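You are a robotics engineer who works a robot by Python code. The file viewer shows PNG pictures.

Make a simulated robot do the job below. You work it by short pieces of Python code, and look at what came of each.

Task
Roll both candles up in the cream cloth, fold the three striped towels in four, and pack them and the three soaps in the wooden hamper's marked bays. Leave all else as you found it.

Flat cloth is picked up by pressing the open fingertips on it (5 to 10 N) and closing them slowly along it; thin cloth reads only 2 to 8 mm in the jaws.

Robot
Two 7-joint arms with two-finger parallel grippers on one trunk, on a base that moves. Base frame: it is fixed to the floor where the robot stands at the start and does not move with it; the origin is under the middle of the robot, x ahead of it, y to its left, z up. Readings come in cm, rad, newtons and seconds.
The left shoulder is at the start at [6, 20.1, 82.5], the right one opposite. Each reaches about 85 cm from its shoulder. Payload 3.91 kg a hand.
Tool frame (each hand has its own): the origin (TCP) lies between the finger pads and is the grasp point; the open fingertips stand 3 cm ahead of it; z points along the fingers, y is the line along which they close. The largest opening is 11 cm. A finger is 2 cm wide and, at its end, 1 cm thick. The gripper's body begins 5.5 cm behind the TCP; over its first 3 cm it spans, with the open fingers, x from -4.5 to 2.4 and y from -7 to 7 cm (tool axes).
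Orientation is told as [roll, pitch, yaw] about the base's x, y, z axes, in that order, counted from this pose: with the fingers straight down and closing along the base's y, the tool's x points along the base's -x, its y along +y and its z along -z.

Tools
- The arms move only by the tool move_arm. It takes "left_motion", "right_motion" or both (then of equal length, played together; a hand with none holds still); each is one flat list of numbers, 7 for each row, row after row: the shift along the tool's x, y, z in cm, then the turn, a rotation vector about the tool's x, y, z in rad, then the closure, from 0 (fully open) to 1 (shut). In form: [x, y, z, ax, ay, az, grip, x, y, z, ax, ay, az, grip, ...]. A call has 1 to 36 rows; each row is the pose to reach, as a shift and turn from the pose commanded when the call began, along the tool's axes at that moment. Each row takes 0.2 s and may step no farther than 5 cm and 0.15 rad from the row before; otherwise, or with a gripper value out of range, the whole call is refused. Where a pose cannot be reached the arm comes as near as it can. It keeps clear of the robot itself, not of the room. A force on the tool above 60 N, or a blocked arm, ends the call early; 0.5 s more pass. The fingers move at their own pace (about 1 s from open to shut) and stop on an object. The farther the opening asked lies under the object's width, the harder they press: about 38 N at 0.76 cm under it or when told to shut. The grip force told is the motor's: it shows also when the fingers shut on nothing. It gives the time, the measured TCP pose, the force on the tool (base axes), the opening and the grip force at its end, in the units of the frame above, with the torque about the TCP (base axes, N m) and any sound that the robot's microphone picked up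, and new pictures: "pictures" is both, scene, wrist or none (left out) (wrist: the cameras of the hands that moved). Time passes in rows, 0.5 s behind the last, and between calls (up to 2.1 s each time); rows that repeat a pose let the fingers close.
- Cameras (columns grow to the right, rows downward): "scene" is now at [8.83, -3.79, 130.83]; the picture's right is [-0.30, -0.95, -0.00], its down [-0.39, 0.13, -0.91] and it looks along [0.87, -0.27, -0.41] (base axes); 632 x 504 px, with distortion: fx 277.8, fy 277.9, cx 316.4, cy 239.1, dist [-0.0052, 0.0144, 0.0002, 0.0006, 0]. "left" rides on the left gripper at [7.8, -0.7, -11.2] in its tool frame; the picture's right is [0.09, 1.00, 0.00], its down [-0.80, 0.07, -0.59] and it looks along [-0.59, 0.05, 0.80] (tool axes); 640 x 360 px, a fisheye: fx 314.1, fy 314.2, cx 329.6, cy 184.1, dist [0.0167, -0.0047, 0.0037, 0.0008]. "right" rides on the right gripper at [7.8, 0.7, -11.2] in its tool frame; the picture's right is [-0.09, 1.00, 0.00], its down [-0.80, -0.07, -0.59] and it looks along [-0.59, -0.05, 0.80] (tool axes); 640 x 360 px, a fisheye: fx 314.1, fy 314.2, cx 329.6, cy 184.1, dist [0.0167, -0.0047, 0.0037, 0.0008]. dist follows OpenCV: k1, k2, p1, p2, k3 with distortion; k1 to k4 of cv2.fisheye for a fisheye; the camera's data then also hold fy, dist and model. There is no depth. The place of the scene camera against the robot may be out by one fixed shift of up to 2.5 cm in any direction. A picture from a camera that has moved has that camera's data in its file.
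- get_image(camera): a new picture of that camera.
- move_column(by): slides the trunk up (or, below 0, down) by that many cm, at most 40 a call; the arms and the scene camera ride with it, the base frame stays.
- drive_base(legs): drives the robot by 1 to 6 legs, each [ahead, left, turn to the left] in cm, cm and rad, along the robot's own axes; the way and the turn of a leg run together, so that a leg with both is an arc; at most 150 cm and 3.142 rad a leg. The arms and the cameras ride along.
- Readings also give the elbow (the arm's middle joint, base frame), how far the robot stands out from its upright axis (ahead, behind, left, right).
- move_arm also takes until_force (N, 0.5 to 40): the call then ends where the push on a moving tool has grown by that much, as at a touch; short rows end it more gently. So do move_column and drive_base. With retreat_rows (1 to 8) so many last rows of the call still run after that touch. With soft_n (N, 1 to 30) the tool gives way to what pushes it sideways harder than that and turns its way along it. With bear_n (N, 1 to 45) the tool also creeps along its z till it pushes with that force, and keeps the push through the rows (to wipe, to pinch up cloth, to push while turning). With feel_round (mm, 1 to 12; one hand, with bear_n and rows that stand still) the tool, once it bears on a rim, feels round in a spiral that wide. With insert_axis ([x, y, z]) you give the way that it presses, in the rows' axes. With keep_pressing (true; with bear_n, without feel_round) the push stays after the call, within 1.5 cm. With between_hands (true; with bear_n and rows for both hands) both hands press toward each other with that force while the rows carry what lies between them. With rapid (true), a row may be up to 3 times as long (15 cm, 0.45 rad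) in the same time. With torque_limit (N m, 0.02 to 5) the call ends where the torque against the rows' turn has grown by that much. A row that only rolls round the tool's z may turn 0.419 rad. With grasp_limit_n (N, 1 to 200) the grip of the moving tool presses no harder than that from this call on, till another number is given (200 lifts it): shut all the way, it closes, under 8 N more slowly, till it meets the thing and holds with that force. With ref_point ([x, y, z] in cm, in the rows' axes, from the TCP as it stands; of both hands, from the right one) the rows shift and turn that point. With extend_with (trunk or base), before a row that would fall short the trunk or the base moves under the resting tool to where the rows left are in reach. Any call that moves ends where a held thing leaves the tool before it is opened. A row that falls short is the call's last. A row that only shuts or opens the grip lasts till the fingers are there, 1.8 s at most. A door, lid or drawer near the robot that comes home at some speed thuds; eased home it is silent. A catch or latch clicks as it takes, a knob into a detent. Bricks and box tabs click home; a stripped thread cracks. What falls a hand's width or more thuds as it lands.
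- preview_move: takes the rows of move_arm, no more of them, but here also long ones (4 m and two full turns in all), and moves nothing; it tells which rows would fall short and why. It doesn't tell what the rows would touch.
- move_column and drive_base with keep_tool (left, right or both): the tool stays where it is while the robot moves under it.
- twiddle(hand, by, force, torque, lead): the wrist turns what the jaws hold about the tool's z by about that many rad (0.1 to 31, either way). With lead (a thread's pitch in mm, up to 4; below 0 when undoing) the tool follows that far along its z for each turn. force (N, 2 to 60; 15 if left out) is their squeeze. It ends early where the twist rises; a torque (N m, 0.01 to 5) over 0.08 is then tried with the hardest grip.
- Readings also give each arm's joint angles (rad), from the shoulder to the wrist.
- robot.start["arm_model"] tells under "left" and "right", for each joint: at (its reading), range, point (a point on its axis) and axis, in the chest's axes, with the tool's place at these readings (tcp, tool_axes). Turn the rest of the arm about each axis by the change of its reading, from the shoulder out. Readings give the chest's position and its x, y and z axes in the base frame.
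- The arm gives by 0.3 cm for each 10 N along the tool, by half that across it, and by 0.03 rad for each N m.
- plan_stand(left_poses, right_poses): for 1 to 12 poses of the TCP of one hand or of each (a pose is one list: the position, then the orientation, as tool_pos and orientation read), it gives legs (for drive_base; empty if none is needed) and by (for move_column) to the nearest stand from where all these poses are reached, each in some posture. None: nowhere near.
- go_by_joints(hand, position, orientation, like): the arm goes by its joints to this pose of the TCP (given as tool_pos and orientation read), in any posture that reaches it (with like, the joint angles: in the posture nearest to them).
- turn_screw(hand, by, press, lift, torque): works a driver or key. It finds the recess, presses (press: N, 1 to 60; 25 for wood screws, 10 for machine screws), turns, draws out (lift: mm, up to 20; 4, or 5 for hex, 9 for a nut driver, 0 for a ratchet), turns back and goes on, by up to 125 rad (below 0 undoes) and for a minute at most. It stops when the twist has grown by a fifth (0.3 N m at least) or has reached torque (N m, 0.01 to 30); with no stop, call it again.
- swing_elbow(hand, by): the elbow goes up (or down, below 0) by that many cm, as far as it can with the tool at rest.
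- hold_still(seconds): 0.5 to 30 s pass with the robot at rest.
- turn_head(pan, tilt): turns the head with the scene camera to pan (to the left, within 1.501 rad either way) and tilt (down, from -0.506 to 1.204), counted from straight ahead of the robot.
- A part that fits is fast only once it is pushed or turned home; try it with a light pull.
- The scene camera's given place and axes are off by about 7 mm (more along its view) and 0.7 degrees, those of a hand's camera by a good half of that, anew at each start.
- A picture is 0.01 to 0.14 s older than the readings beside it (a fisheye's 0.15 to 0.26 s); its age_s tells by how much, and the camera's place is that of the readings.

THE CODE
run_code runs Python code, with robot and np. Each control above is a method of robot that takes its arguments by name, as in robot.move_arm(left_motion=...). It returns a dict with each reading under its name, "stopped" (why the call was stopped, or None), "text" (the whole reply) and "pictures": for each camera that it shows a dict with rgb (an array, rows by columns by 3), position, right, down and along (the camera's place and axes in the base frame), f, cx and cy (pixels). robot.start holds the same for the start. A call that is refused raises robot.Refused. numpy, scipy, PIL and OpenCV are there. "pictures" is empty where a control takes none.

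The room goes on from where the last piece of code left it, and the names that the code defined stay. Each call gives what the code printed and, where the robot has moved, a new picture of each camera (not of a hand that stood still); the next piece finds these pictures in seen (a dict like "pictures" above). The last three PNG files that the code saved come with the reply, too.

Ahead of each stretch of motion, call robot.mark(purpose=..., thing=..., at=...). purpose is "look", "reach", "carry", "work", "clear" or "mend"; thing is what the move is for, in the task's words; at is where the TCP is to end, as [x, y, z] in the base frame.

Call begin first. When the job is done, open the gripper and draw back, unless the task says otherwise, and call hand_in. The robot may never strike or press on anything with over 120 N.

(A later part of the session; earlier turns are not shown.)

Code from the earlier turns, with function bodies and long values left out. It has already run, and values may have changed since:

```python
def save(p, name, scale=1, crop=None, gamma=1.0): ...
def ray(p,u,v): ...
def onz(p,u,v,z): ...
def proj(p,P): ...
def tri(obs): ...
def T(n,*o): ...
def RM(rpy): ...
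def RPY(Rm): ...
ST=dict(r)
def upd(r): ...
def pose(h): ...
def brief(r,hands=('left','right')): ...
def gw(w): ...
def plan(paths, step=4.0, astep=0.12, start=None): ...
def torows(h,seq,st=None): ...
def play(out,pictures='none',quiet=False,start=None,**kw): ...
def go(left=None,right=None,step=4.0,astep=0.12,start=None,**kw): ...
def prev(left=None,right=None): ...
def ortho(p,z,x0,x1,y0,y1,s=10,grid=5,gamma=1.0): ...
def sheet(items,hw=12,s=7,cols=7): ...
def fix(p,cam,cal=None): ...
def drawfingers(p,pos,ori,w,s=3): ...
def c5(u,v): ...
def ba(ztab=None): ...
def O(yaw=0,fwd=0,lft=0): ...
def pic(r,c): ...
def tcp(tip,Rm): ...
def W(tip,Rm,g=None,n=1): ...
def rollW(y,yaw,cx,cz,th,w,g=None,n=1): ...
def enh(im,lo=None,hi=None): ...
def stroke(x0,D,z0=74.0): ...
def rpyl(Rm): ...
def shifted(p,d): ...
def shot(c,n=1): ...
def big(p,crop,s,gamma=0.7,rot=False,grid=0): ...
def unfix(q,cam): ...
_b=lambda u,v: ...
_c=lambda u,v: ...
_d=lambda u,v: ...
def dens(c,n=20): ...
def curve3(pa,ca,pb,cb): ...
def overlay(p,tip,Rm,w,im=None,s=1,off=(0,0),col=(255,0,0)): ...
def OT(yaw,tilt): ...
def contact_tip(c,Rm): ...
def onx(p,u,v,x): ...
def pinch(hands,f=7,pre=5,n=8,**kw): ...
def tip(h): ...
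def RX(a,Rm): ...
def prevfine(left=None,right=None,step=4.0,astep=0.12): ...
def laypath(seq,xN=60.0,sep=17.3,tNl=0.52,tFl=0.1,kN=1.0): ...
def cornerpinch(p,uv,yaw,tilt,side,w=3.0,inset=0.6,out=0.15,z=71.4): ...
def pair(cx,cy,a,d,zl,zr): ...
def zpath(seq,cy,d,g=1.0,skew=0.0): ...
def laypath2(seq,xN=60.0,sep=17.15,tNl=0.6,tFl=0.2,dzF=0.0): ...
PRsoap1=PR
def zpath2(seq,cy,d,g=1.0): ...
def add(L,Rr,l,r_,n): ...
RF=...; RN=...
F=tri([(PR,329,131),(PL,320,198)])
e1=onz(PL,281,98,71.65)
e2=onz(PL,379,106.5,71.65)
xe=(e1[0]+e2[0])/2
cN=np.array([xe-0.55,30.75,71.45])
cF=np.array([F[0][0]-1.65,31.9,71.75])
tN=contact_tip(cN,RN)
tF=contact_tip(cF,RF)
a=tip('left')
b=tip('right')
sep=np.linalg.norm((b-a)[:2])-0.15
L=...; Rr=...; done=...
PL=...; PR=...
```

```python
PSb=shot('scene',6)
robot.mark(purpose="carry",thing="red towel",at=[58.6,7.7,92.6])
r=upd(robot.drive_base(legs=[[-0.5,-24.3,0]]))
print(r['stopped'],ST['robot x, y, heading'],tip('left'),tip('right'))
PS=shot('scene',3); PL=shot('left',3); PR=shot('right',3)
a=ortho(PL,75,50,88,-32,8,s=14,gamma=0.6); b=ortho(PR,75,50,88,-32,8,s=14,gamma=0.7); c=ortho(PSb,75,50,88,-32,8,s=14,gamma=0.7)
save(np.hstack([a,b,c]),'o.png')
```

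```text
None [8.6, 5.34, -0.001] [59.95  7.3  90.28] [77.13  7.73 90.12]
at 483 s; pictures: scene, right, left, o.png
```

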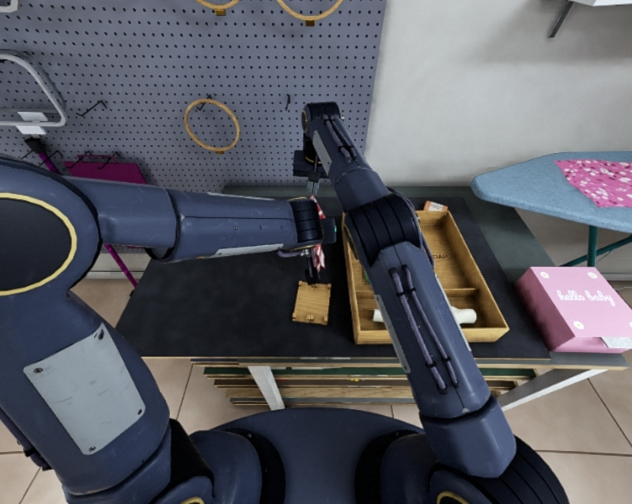

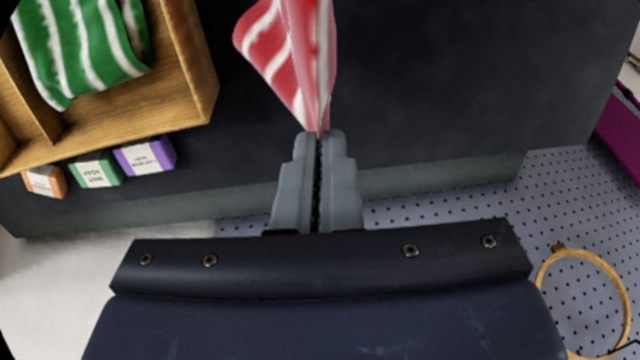

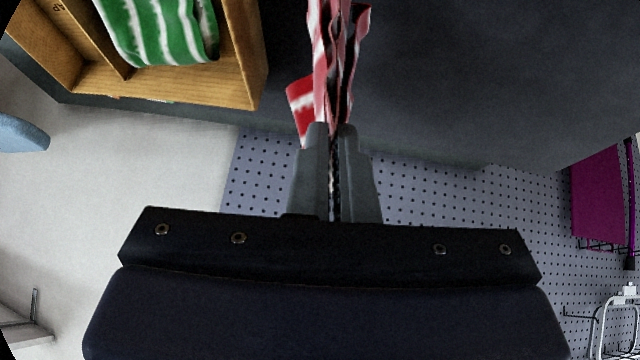

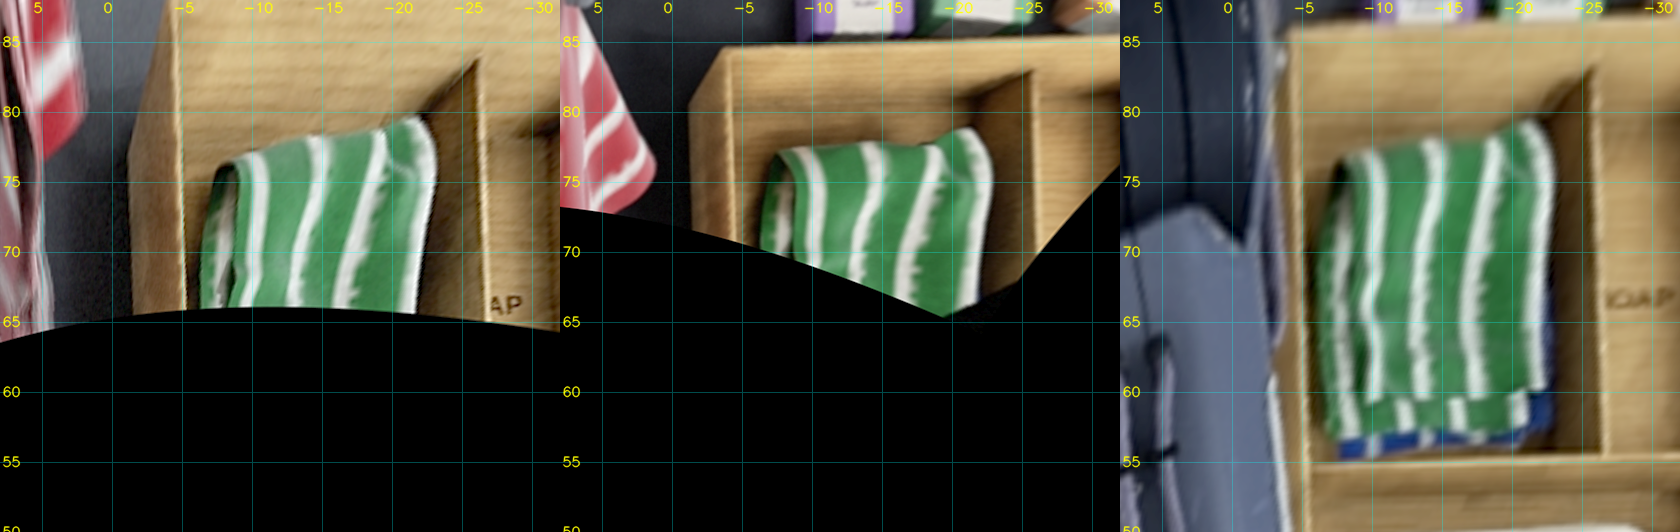

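```python
def laypath3(seq,xN,sep,tNl,tFl,dzF):
    lp=[W([xN,y-0.28,z],RX(al,OT(0.033,tNl)),g,n) for y,z,a,al,g,n in seq]
    rp=[W([xN+sep,y+0.28,z+dzF],RX(a,OT(0.033,tFl)),g,n) for y,z,a,al,g,n in seq]
    return lp,rp
seq=[(-3.5,87.8,0.12,-0.1,1.0,5),(-11.5,82.0,0.2,-0.05,1.0,6),(-15.5,79.3,0.3,0,1.0,4),(-19.0,76.8,0.3,0,1.0,4)]
lp,rp=laypath3(seq,60.2,17.15,0.62,0.2,0.8)
if prevfine(lp,rp,step=3):
    robot.mark(purpose="carry",thing="red towel",at=list(lp[-1][0]))
    r=go(lp,rp,step=3)
    PS=shot('scene',2); PL=shot('left',3); PR=shot('right',3)
    save(big(PL,(130,0,640,230),2.5,gamma=0.6),'l.png'); save(big(PR,(120,0,640,230),2.5),'r.png')
```

```text
every row is in reach
left pos [58.45, -19.42, 79.31] ori [-0.005, -0.618, 0.038] F [-0.8, -0.2, 0.0] w 0.27 gf 37.9 elb [34.5, 4.1, 112.7]
right pos [76.75, -19.78, 80.44] ori [0.304, -0.203, -0.024] F [0.0, 0.2, -0.3] w 0.19 gf 38.2 elb [44.1, -19.5, 111.4]
t 490.3 stopped None
["left joints allow a turn about the tool's z of: [1.396, -1.92]", "right joints allow a turn about the tool's z of: [1.222, -2.967]"]
at 490 s; pictures: scene, right, left, l.png, r.png
```

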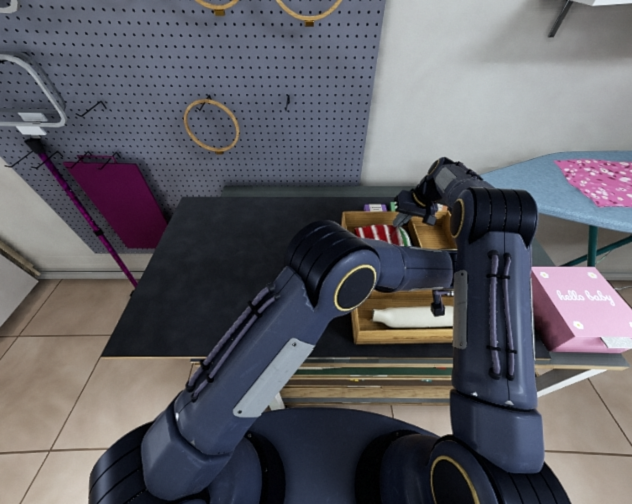

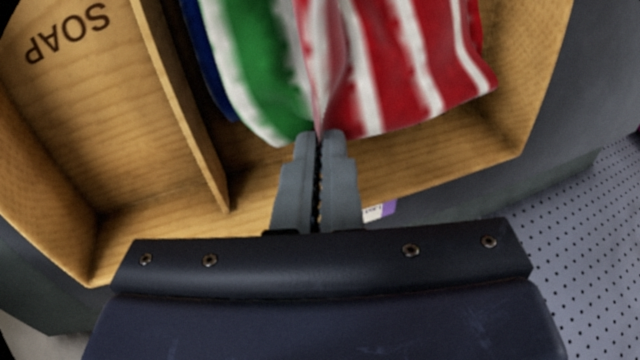

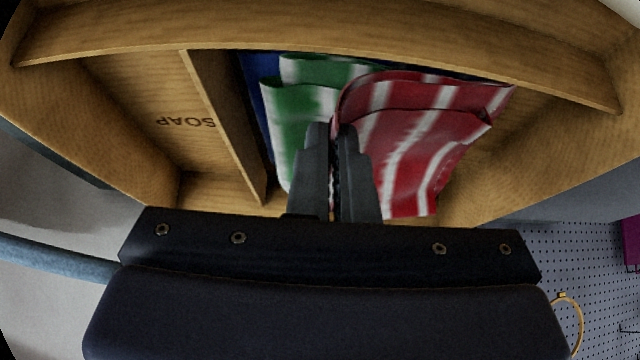

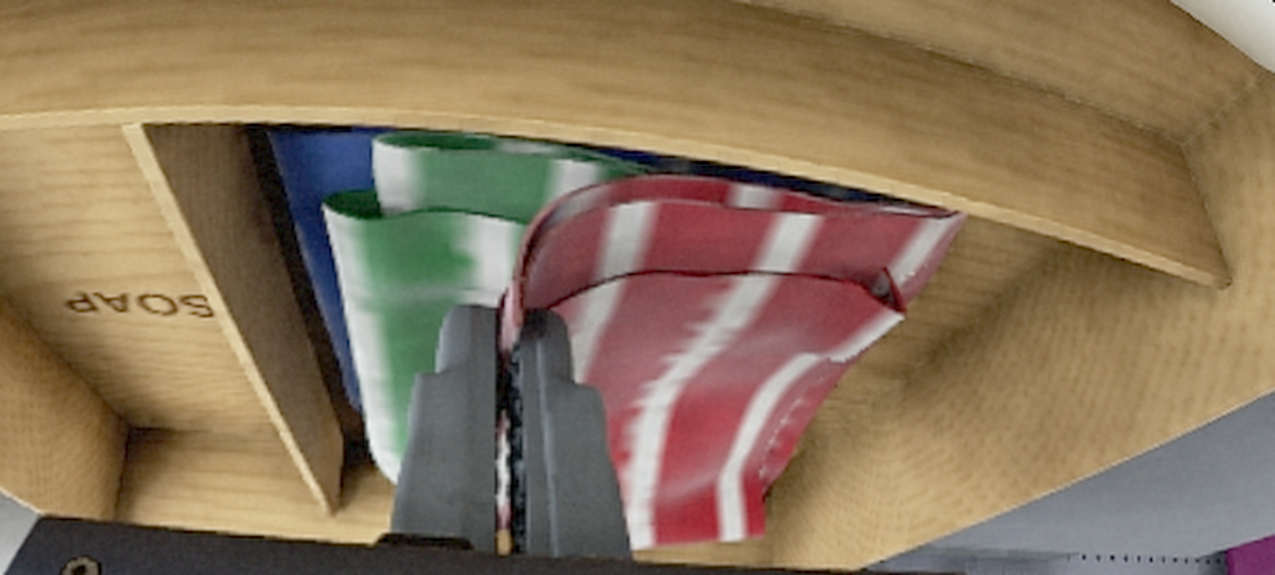

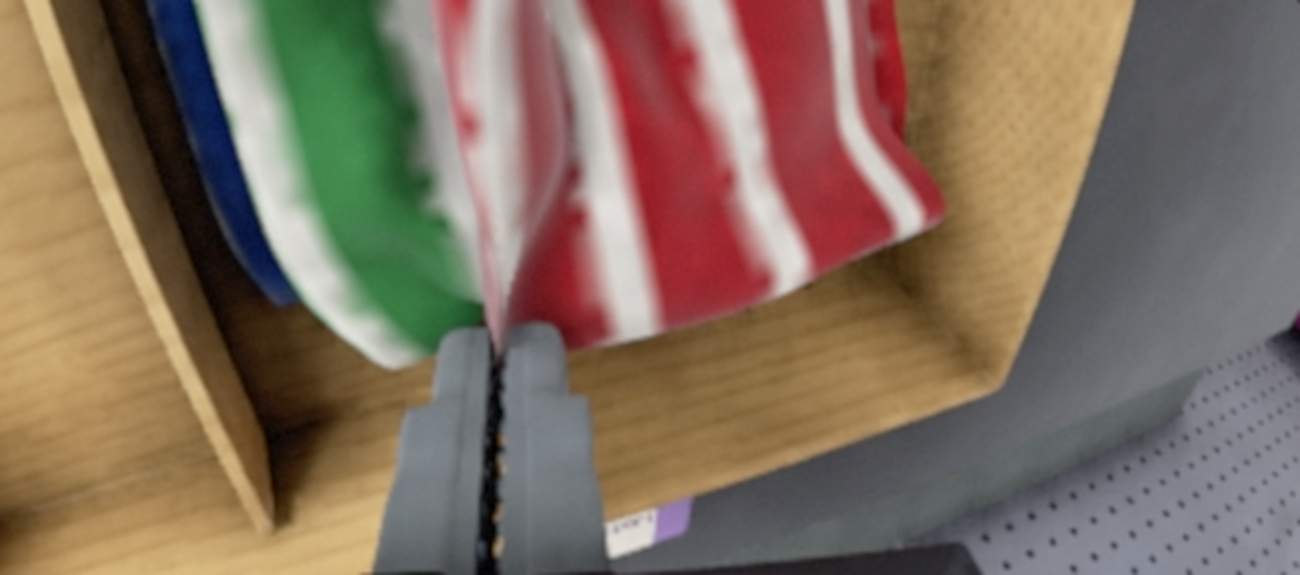

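```python
lp,rp=laypath3([(-20.0,75.3,0.3,0,1.0,3)],60.2,17.15,0.62,0.2,1.1)
r=go(lp,rp,step=3,quiet=True)
g=gw(2.8)
lp,rp=laypath3([(-20.1,75.5,0.3,0,g,6),(-20.3,78.5,0.3,0,g,3),(-18,85,0.15,0,g,3)],60.2,17.15,0.62,0.2,1.1)
lp.append(W([52,14,88],OT(-0.1,0.5),g,6)); rp.append(W([80,-17,88],OT(0,0.4),gw(6),6))
if prevfine(lp,rp,step=3.5):
    robot.mark(purpose="clear",thing="red towel",at=list(lp[-1][0]))
    r=go(lp,rp,step=3.5)
    PS=shot('scene',4); PL=shot('left',3); PR=shot('right',4)
    save(big(PS,(330,190,520,350),6),'s.png'); save(big(PR,(60,0,500,230),3,grid=20),'r.png')
print(ST['stands out'],ST['chest position'])
```

```text
every row is in reach
left pos [50.72, 14.28, 90.63] ori [-0.002, -0.499, -0.107] F [-0.6, -0.5, 0.4] w 2.81 gf 0.1 elb [28.8, 41.2, 121.4]
right pos [78.87, -16.93, 90.77] ori [-0.005, -0.394, 0.005] F [0.0, -0.3, -0.4] w 5.99 gf 0.2 elb [40.6, -12.9, 116.8]
t 497.4 stopped None
["left joints allow a turn about the tool's z of: [1.222, -4.887]", "right joints allow a turn about the tool's z of: [3.491, -3.142]"]
[72.0, 29.0, 44.0, 29.0] [8.92, 5.05, 95.18]
at 497 s; pictures: scene, right, left, s.png, r.png
```

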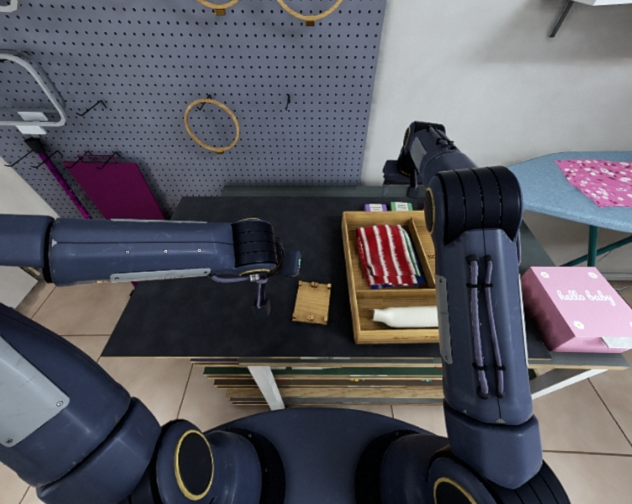

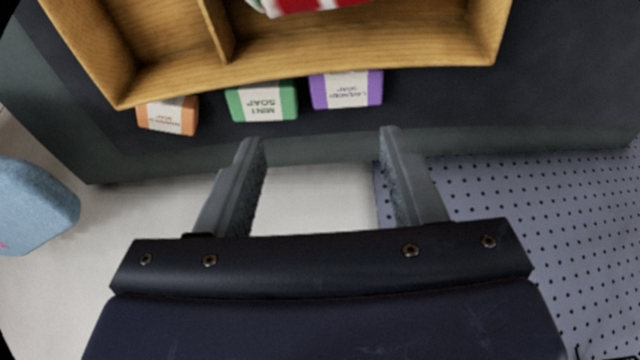

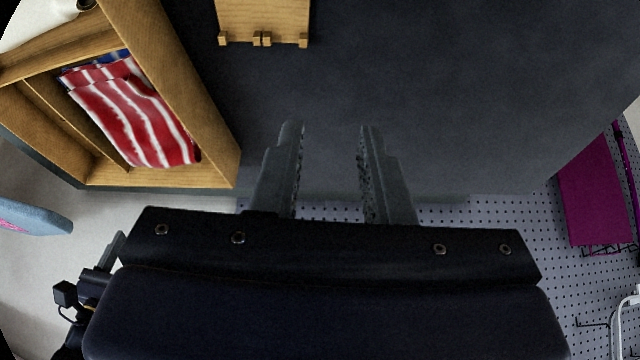

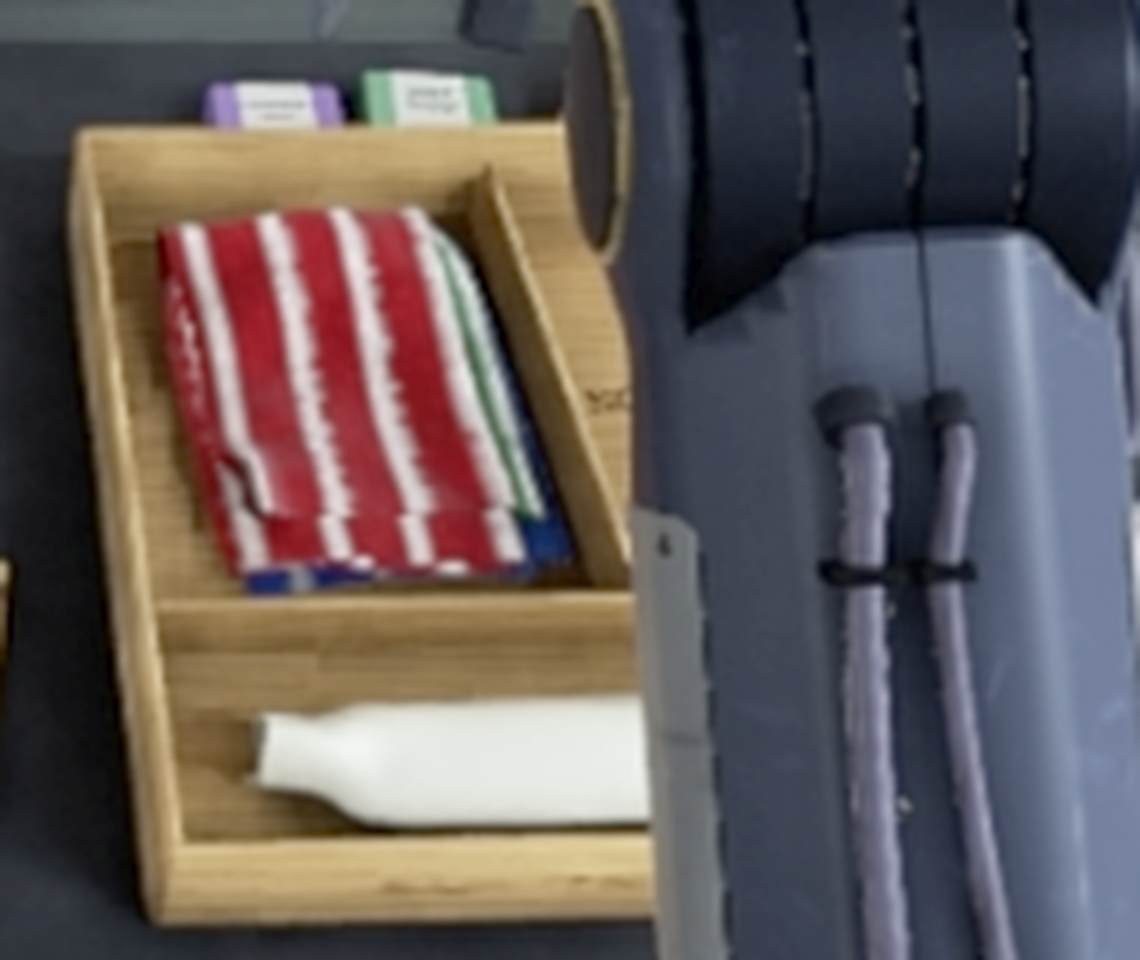

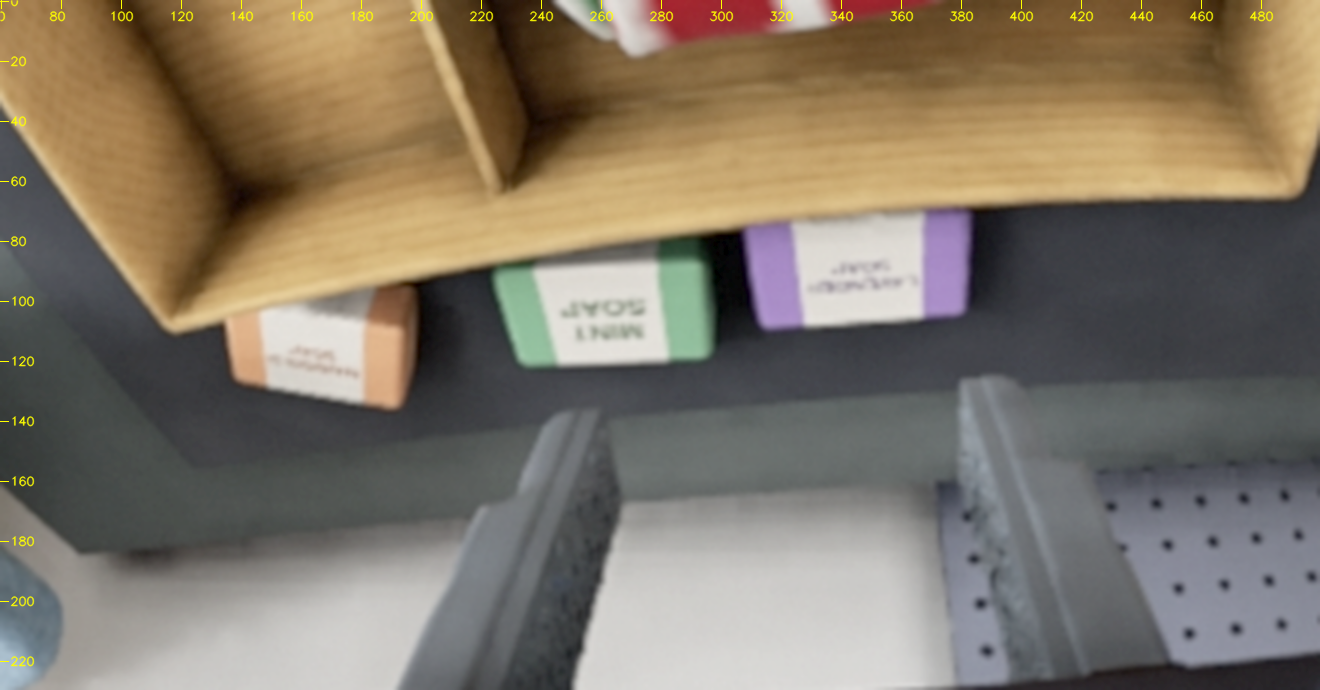

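```python
PRs=PR
a=ortho(PRs,73.8,80,98,-44,-6,s=32,gamma=0.8,grid=2); b=ortho(PRsoap1,73.8,80,98,-44,-6,s=32,gamma=0.8,grid=2)
save(np.vstack([a,b]),'o.png')
print(PRs['position'],PRsoap1['position'])
T('rimL',(PRs,493,65),(PRsoap1,466,110),(PS,343.5,211.5))
T('rimR',(PRs,116,110),(PRsoap1,105,177))
T('div',(PRs,227,63),(PRsoap1,216,127),(PS,411.5,218))
T('orangeBL',(PRs,192,136),(PRsoap1,178,204))
T('orangeBR',(PRs,138,126),(PRsoap1,123,195))
T('mintBR',(PRs,233,122),(PRsoap1,219,187))
print(robot.start['text'][:1500] if 'text' in robot.start else '')
```

```text
[ 67.19 -15.89  97.93] [ 66.43 -18.01  98.82]
rimL [82.31 -2.57 78.28] [0.18, 0.18, 0.08]
rimR [ 82.66 -35.96  79.19] [0.05, 0.05]
div [ 82.74 -25.38  75.23] [0.16, 0.21, 0.22]
orangeBL [ 92.12 -32.9   75.2 ] [0.03, 0.03]
orangeBR [ 89.13 -38.97  75.16] [0.03, 0.03]
mintBR [ 90.6  -27.25  75.17] [0.09, 0.09]
time: 0.0
left_tool_pos: [37.66, 2.18, 88.78]
left_orientation: [0.0, 0.0, 0.002]
left_wrist_force: [0.0, 0.0, 0.0]
left_torque: [0.0, 0.0, 0.0]
left_gripper_width: 10.99
left_finger_force: 0.0
left_joint angles: [-0.684, 0.372, 0.005, 1.609, -0.274, 1.395, 0.771]
left_elbow: [15.5, 23.7, 114.8]
right_tool_pos: [32.38, -38.76, 94.4]
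right_orientation: [0.0, -0.002, 0.0]
right_wrist_force: [0.0, 0.0, 0.0]
right_torque: [0.0, 0.0, 0.0]
right_gripper_width: 10.99
right_finger_force: 0.1
right_joint angles: [0.244, -0.12, 0.009, 1.585, -0.339, 1.588, -0.258]
right_elbow: [2.1, -30.7, 114.4]
trunk travel left (down, up): [-26.9, 32.1]
robot x, y, heading: [0.1, 0.18, 0.004]
stands out: [43.0, 29.0, 30.0, 46.0]
chest position: [0.09, -0.06, 82.48]
chest axes: [[1.0, 0.0, -0.0011], [0.0, 1.0, 0.0007], [0.0011, -0.0007, 1.0]]
head pan, tilt: [-0.307, 0.426]
at 497 s; pictures: o.png
```

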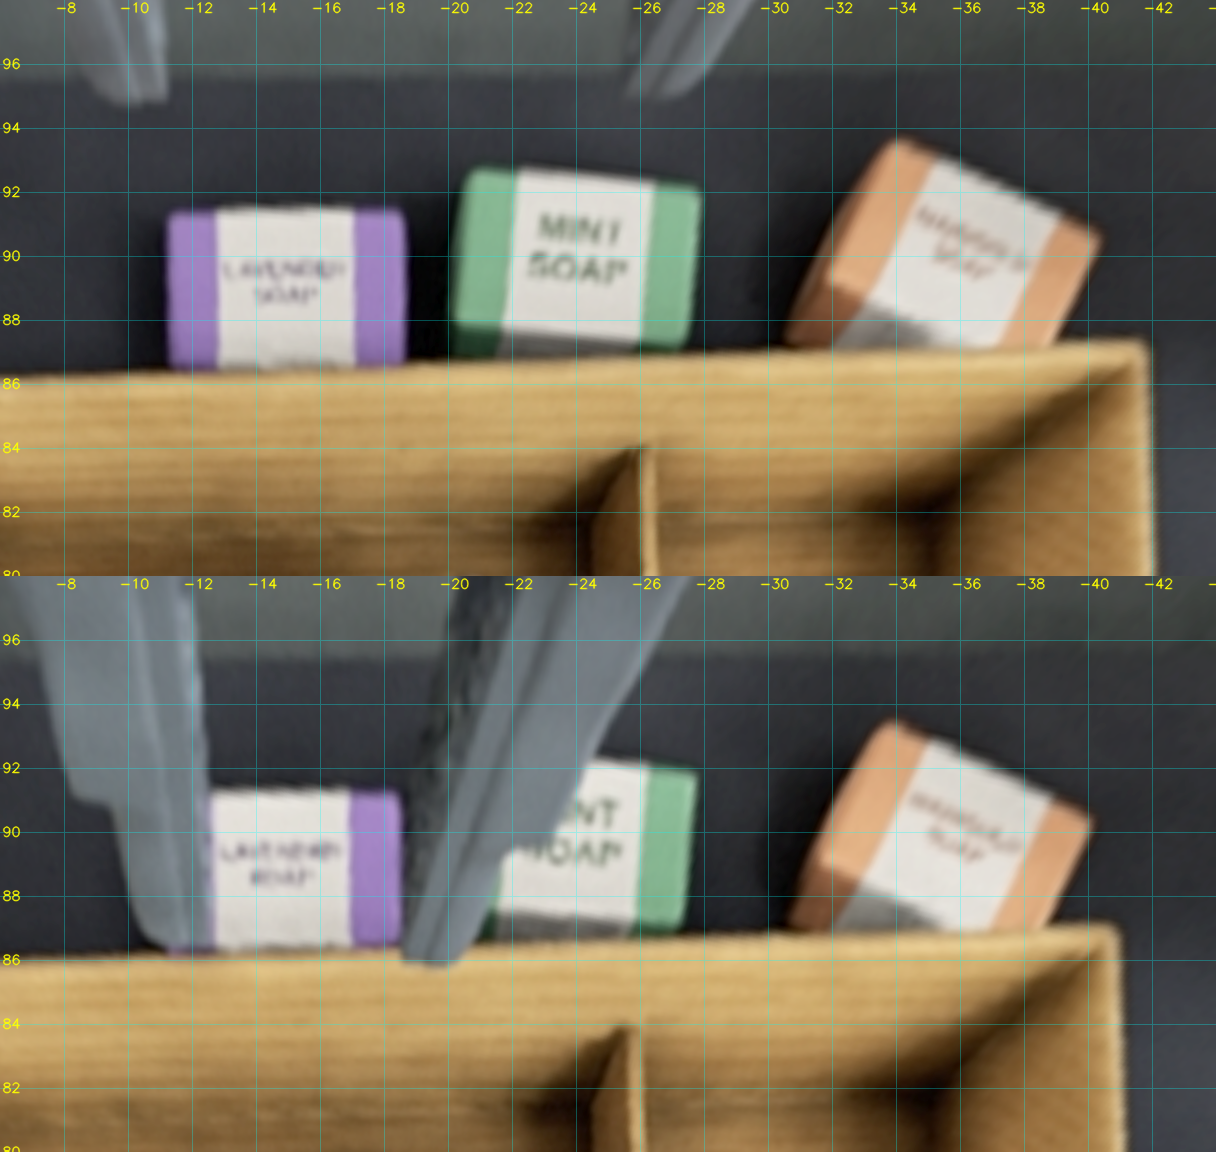

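```python
save(np.vstack([big(PSb,(230,340,632,430),3,grid=20),big(PS,(150,340,552,430),3,grid=20)]),'s.png')
SO={'lav':([89.0,-14.9],0.01),'mint':([90.0,-24.0],-0.075),'orange':([89.85,-36.15],-0.457)}
def spose(n,t,z0=72.35):
    (x,y),yw=SO[n]; Rm=OT(yw,t); c=np.array([x,y,73.0]); tp=c+Rm[:,2]*(73.0-z0)/np.cos(t); return tp,Rm
for t in(0.35,0.42,0.5):
    ps=[]
    for n in SO:
        tp,Rm=spose(n,t); ps.append([float(v) for v in list(tcp(tp,Rm))+list(RPY(Rm))])
    try:
        r=robot.plan_stand(right_poses=ps); print(t,r['text'])
    except Exception as e: print(t,e)
print(robot.start['arm_model']['right'])
```

```text
0.35 legs: [[0.0, -22.5, 0.0], [0.0, 0.0, 1.047]]
by: 10.0
0.42 legs: [[0.0, -22.5, 0.0], [0.0, 0.0, 1.047]]
by: 10.0
0.5 legs: [[0.0, -22.5, 0.0], [0.0, 0.0, 1.047]]
by: 10.0
{'at': [0.24452, -0.12008, 0.00855, 1.58458, -0.33912, 1.5886, -0.25848], 'range': [[-2.25147, 2.25147], [-1.46608, 2.05949], [-2.56563, 2.56563], [0.03491, 2.6529], [-2.86234, 2.86234], [-2.00713, 2.00713], [-3.00197, 3.00197]], 'point': [[5.92, -14.57, -15.08], [5.91, -20.08, 0.04], [4.72, -23.25, 9.6], [1.94, -30.64, 31.91], [11.59, -33.19, 32.12], [32.11, -38.59, 32.57], [32.13, -38.6, 25.57]], 'axis': [[0.0011, 0.3422, -0.9396], [0.2417, 0.9117, 0.3323], [-0.1173, -0.3125, 0.9427], [0.2335, 0.9139, 0.332], [0.9668, -0.2547, 0.0213], [0.2548, 0.967, -0.0006], [0.0033, -0.0015, -1.0]], 'slides': [False, False, False, False, False, False, False], 'tcp': [32.17, -38.62, 12.07], 'tool_axes': [[-1.0, -0.0008, -0.0033], [-0.0008, 1.0, -0.0015], [0.0033, -0.0015, -1.0]]}
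at 497 s; pictures: scene, s.png
```

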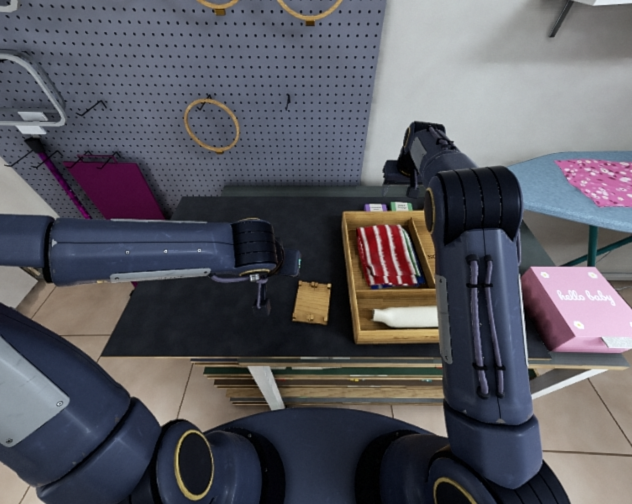

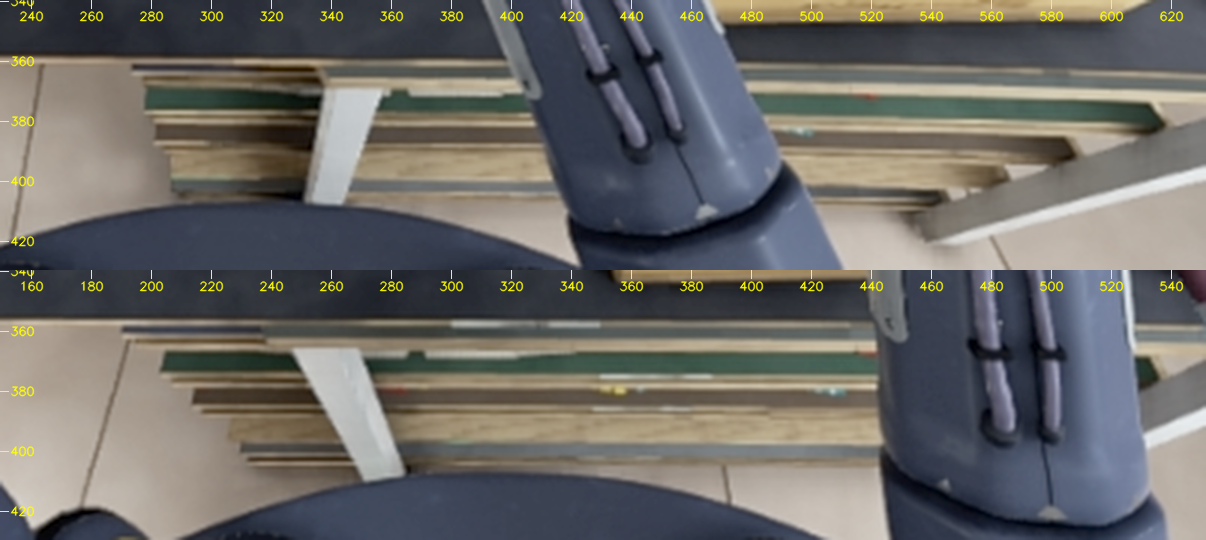

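```python
robot.mark(purpose="reach",thing="mint soap",at=[89.1,-23.9,75.1])
r=upd(robot.drive_base(legs=[[2.5,-10.3,0]]))
print(r['stopped'],ST['robot x, y, heading'],tip('right'),ST['chest position'])
PR=shot('right',4); PS=shot('scene',3)
save(ortho(PR,73.8,80,98,-44,-6,s=32,gamma=0.8,grid=2),'o.png')
for n in SO:
    for t in(0.4,0.45,0.5):
        tp,Rm=spose(n,t); print(n,t,end=' ')
        if prevfine(right=[W(tp+[-2,0,7],Rm),W(tp,Rm)]): break
```

```text
None [11.13, -5.13, -0.0] [ 82.39 -27.33  88.02] [11.35, -5.23, 95.18]
lav 0.4 every row is in reach
mint 0.4 every row is in reach
orange 0.4 every row is in reach
at 499 s; pictures: scene, right, left, o.png
```

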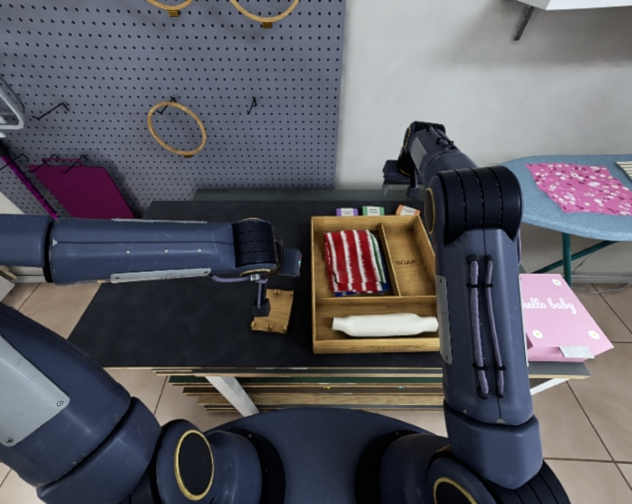

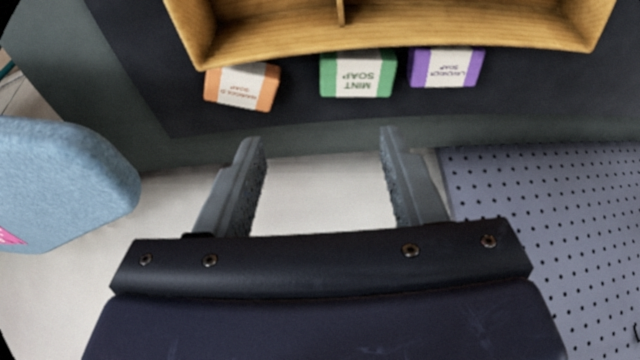

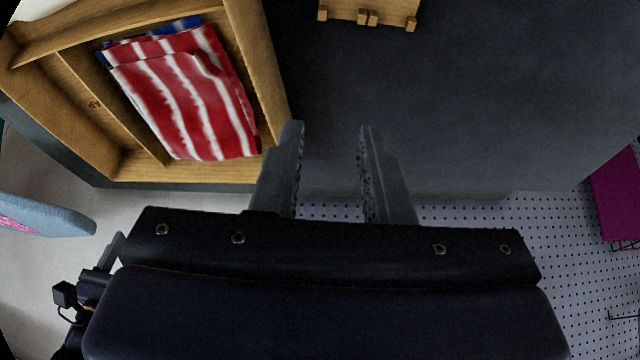

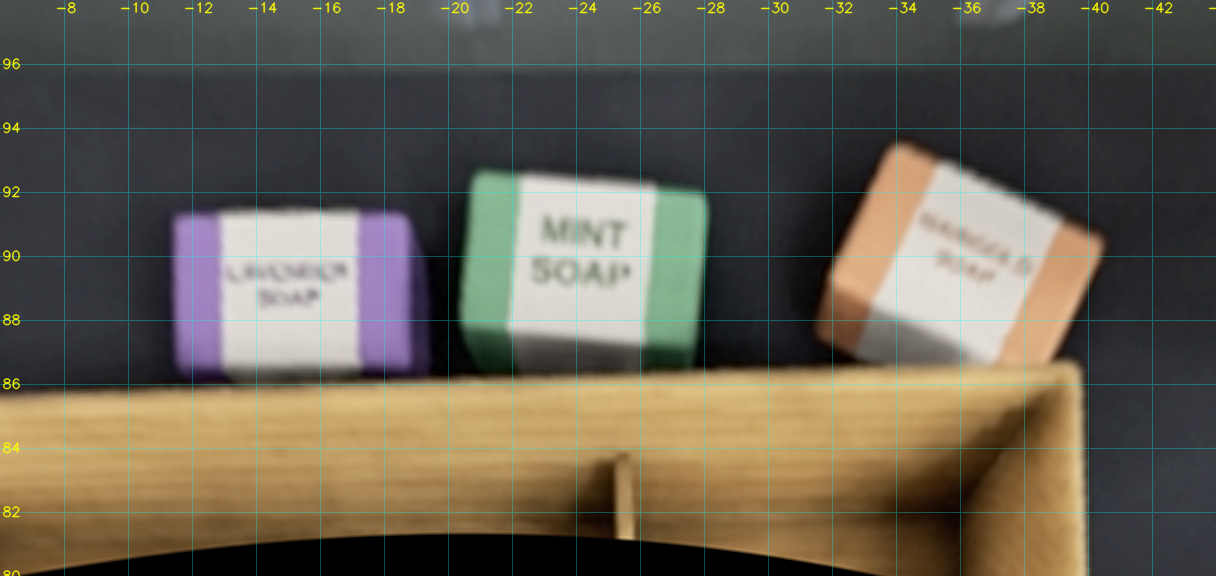

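```python
save(big(PS,(370,195,460,320),9,grid=10),'s.png'); save(big(PL,(0,20,240,200),5,grid=10,gamma=0.6),'l.png'); save(big(PR,(150,0,420,120),4.5,grid=10),'r.png')
T('rimR',(PRs,116,110),(PR,199,72))
T('rimL',(PRs,493,65),(PR,591,52))
T('div',(PRs,227,63),(PR,341,25))
```

```text
rimR [ 83.71 -37.22  78.05] [0.02, 0.02]
rimL [82.62 -2.51 77.9 ] [0.06, 0.06]
div [ 83.06 -25.54  74.92] [0.08, 0.08]
at 499 s; pictures: s.png, l.png, r.png
```

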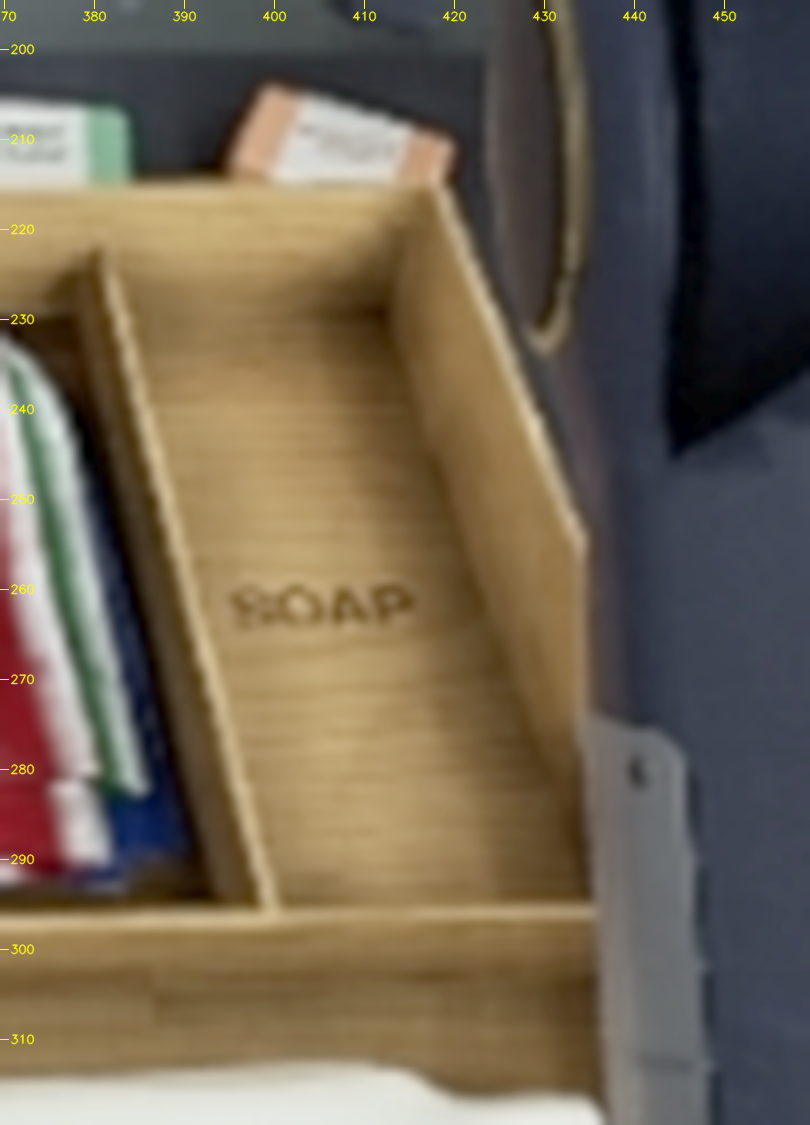

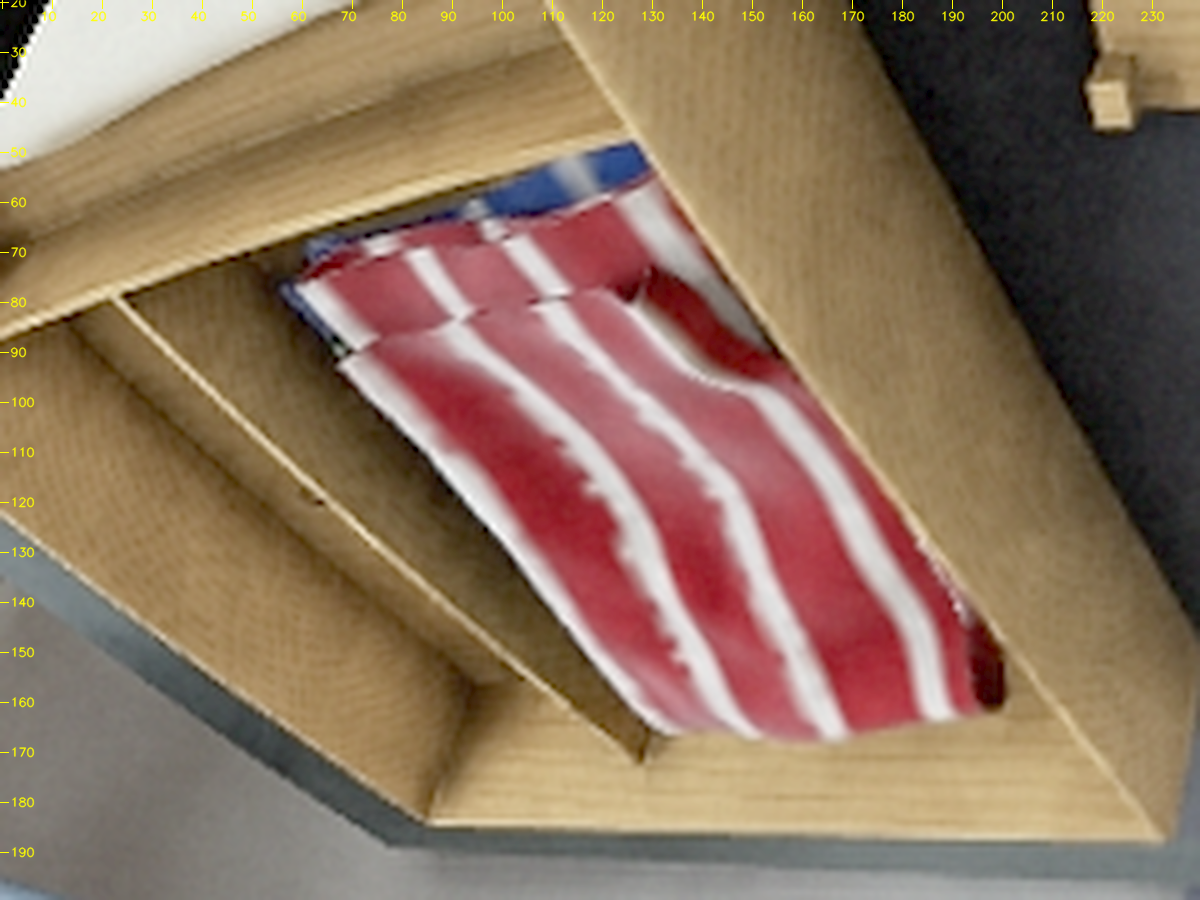

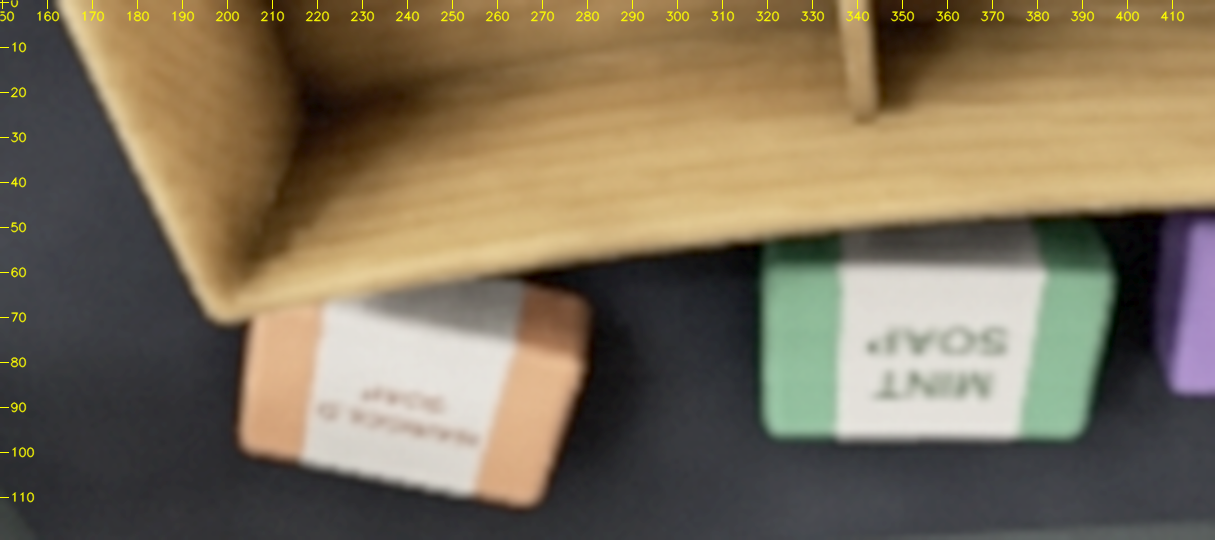

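```python
T('divF',(PS,399.5,296.5),(PL,23,78.5))
T('divB',(PS,381,222),(PL,128,172),(PR,341,25))
T('floorBR',(PS,412.5,229.5),(PL,94,157),(PR,217,23))
T('rimBR',(PS,418,215),(PL,85,184),(PR,199,71))
print(onz(PS,434,282,71.9),onz(PL,15,84,71.9),onz(PS,434,254,78),onz(PL,1,123,78))
SO={'lav':([88.9,-15.1],0.01),'mint':([89.93,-24.22],-0.075),'orange':([89.83,-36.22],-0.45)}
```

```text
divF [ 55.24 -26.19  75.26] [0.16, 0.16]
divB [ 83.05 -25.48  75.11] [0.04, 0.16, 0.18]
floorBR [ 83.05 -36.74  71.73] [0.03, 0.23, 0.2]
rimBR [ 83.88 -37.28  77.69] [0.08, 0.01, 0.09]
[ 61.89 -38.16  71.9 ] [ 58.7  -36.04  71.9 ] [ 67.29 -37.73  78.  ] [ 60.42 -37.32  78.  ]
at 499 s; pictures: none, as the robot has not moved
```

```python
tp,Rm=spose('mint',0.4); tp=tp+Rm[:,1]*(-0.22); print(tp)
Rp=[W(tp+[-3,-0.5,10],Rm,gw(8.6)),W(tp+[-1.2,0,4.2],Rm,gw(8.6),3)]
if prevfine(right=Rp+[W(tp,Rm)]):
    robot.mark(purpose="reach",thing="mint soap",at=list(tcp(tp,Rm)))
    r=go(right=Rp,step=3)
    PR=shot('right',3)
    im=big(PR,(160,20,480,230),4,grid=10); overlay(PR,tp,Rm,ST['right_gripper_width'],im,4,(160,20),col=(255,0,0)); save(im,'r.png')
    im=ortho(PR,73.8,82,98,-36,-12,s=40,gamma=0.7,grid=1); save(im,'o.png')
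```

```text
[ 90.19 -24.46  72.35]
every row is in reach
right pos [87.86, -24.49, 79.3] ori [-0.005, -0.401, -0.072] F [0.0, -0.1, -0.5] w 8.56 gf 0.0 elb [49.2, -22.0, 105.2]
t 501.2 stopped None
["right joints allow a turn about the tool's z of: [3.142, -3.142]"]
at 501 s; pictures: scene, right, r.png, o.png
```

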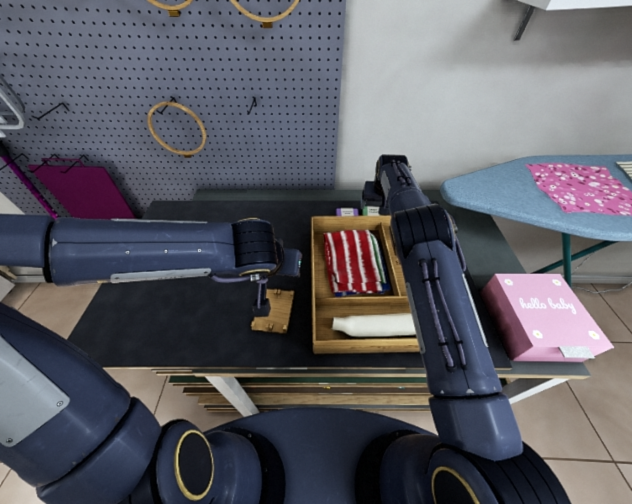

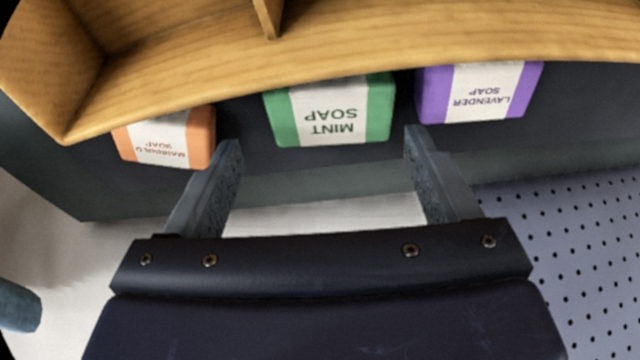

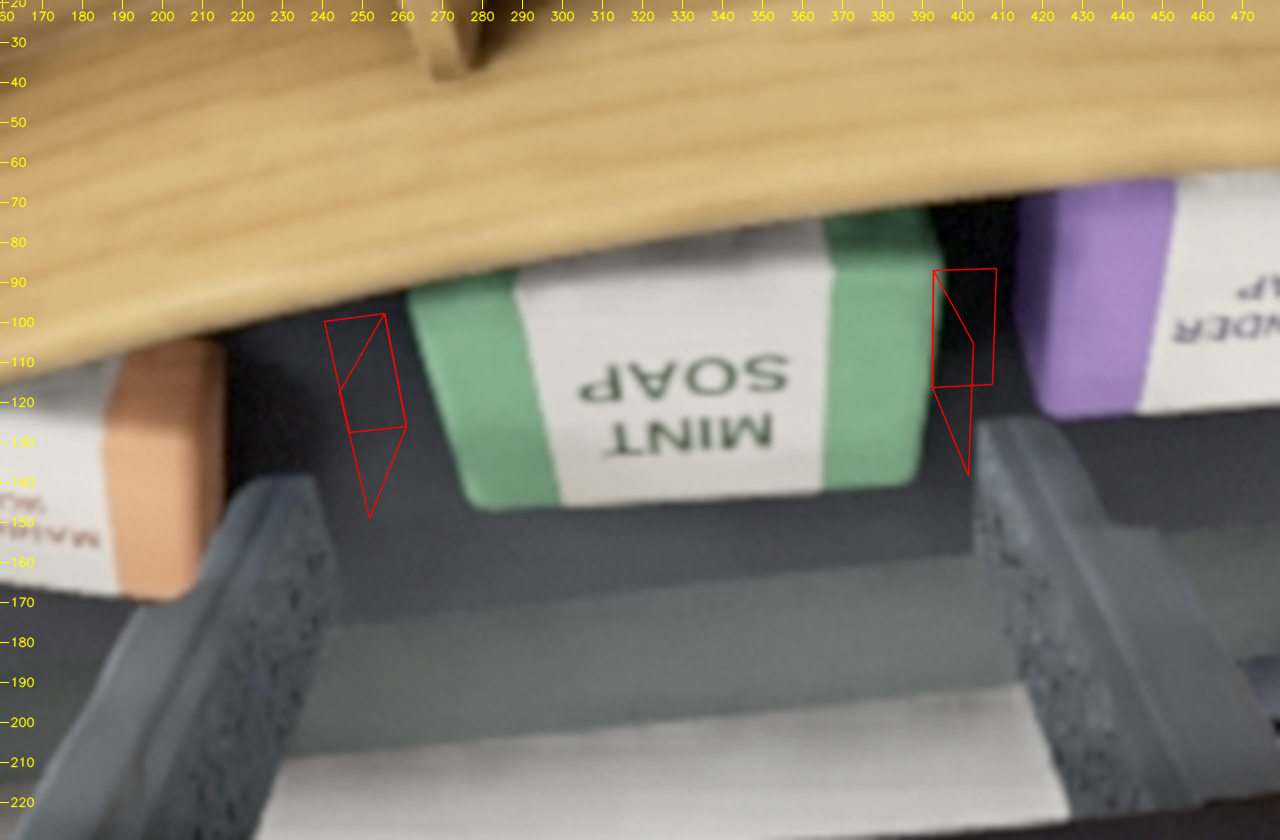

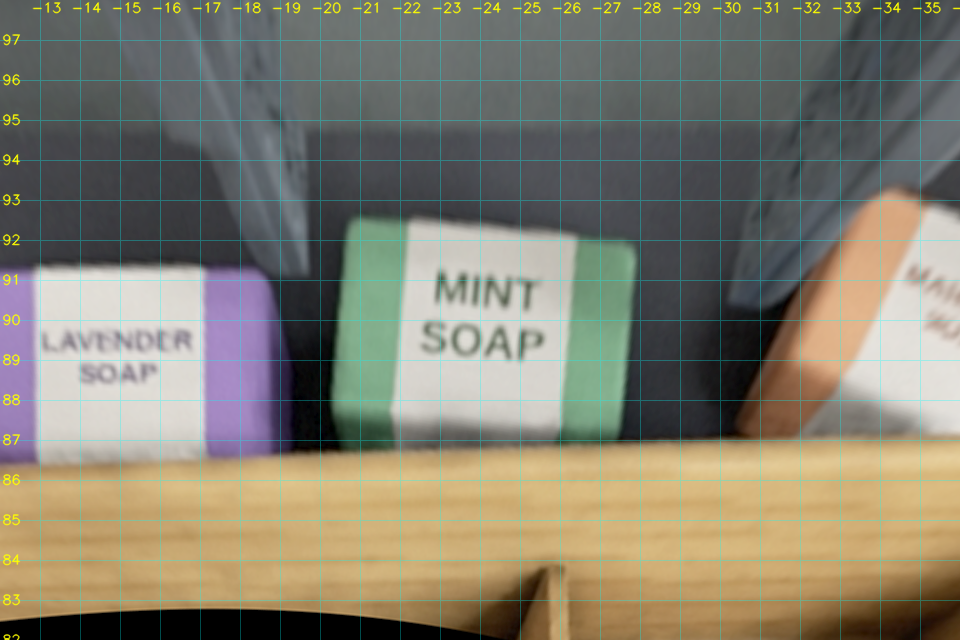

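```python
tp=np.array([90.15,-24.35,72.35])
r=go(right=[W(tp+[-0.4,0.02,1.8],Rm,gw(8.6),2),W(tp,Rm,gw(8.6),3)],step=3,until_force=6)
if not r['stopped']:
    r=go(right=[(None,None,1.0,1)],grasp_limit_n=14)
PR=shot('right',2)
```

```text
right pos [88.99, -24.21, 75.11] ori [0.003, -0.4, -0.075] F [0.1, -0.1, -0.3] w 8.56 gf 0.1 elb [50.3, -22.6, 100.8]
t 503.4 stopped None
["right joints allow a turn about the tool's z of: [2.967, -3.142]"]
right pos [88.99, -24.21, 75.13] ori [0.003, -0.4, -0.075] F [-0.6, 0.4, 0.9] w 7.45 gf 11.1 elb [50.3, -22.6, 100.8]
t 505.6 stopped None
["right joints allow a turn about the tool's z of: [2.967, -3.142]"]
at 506 s; pictures: scene, right
```

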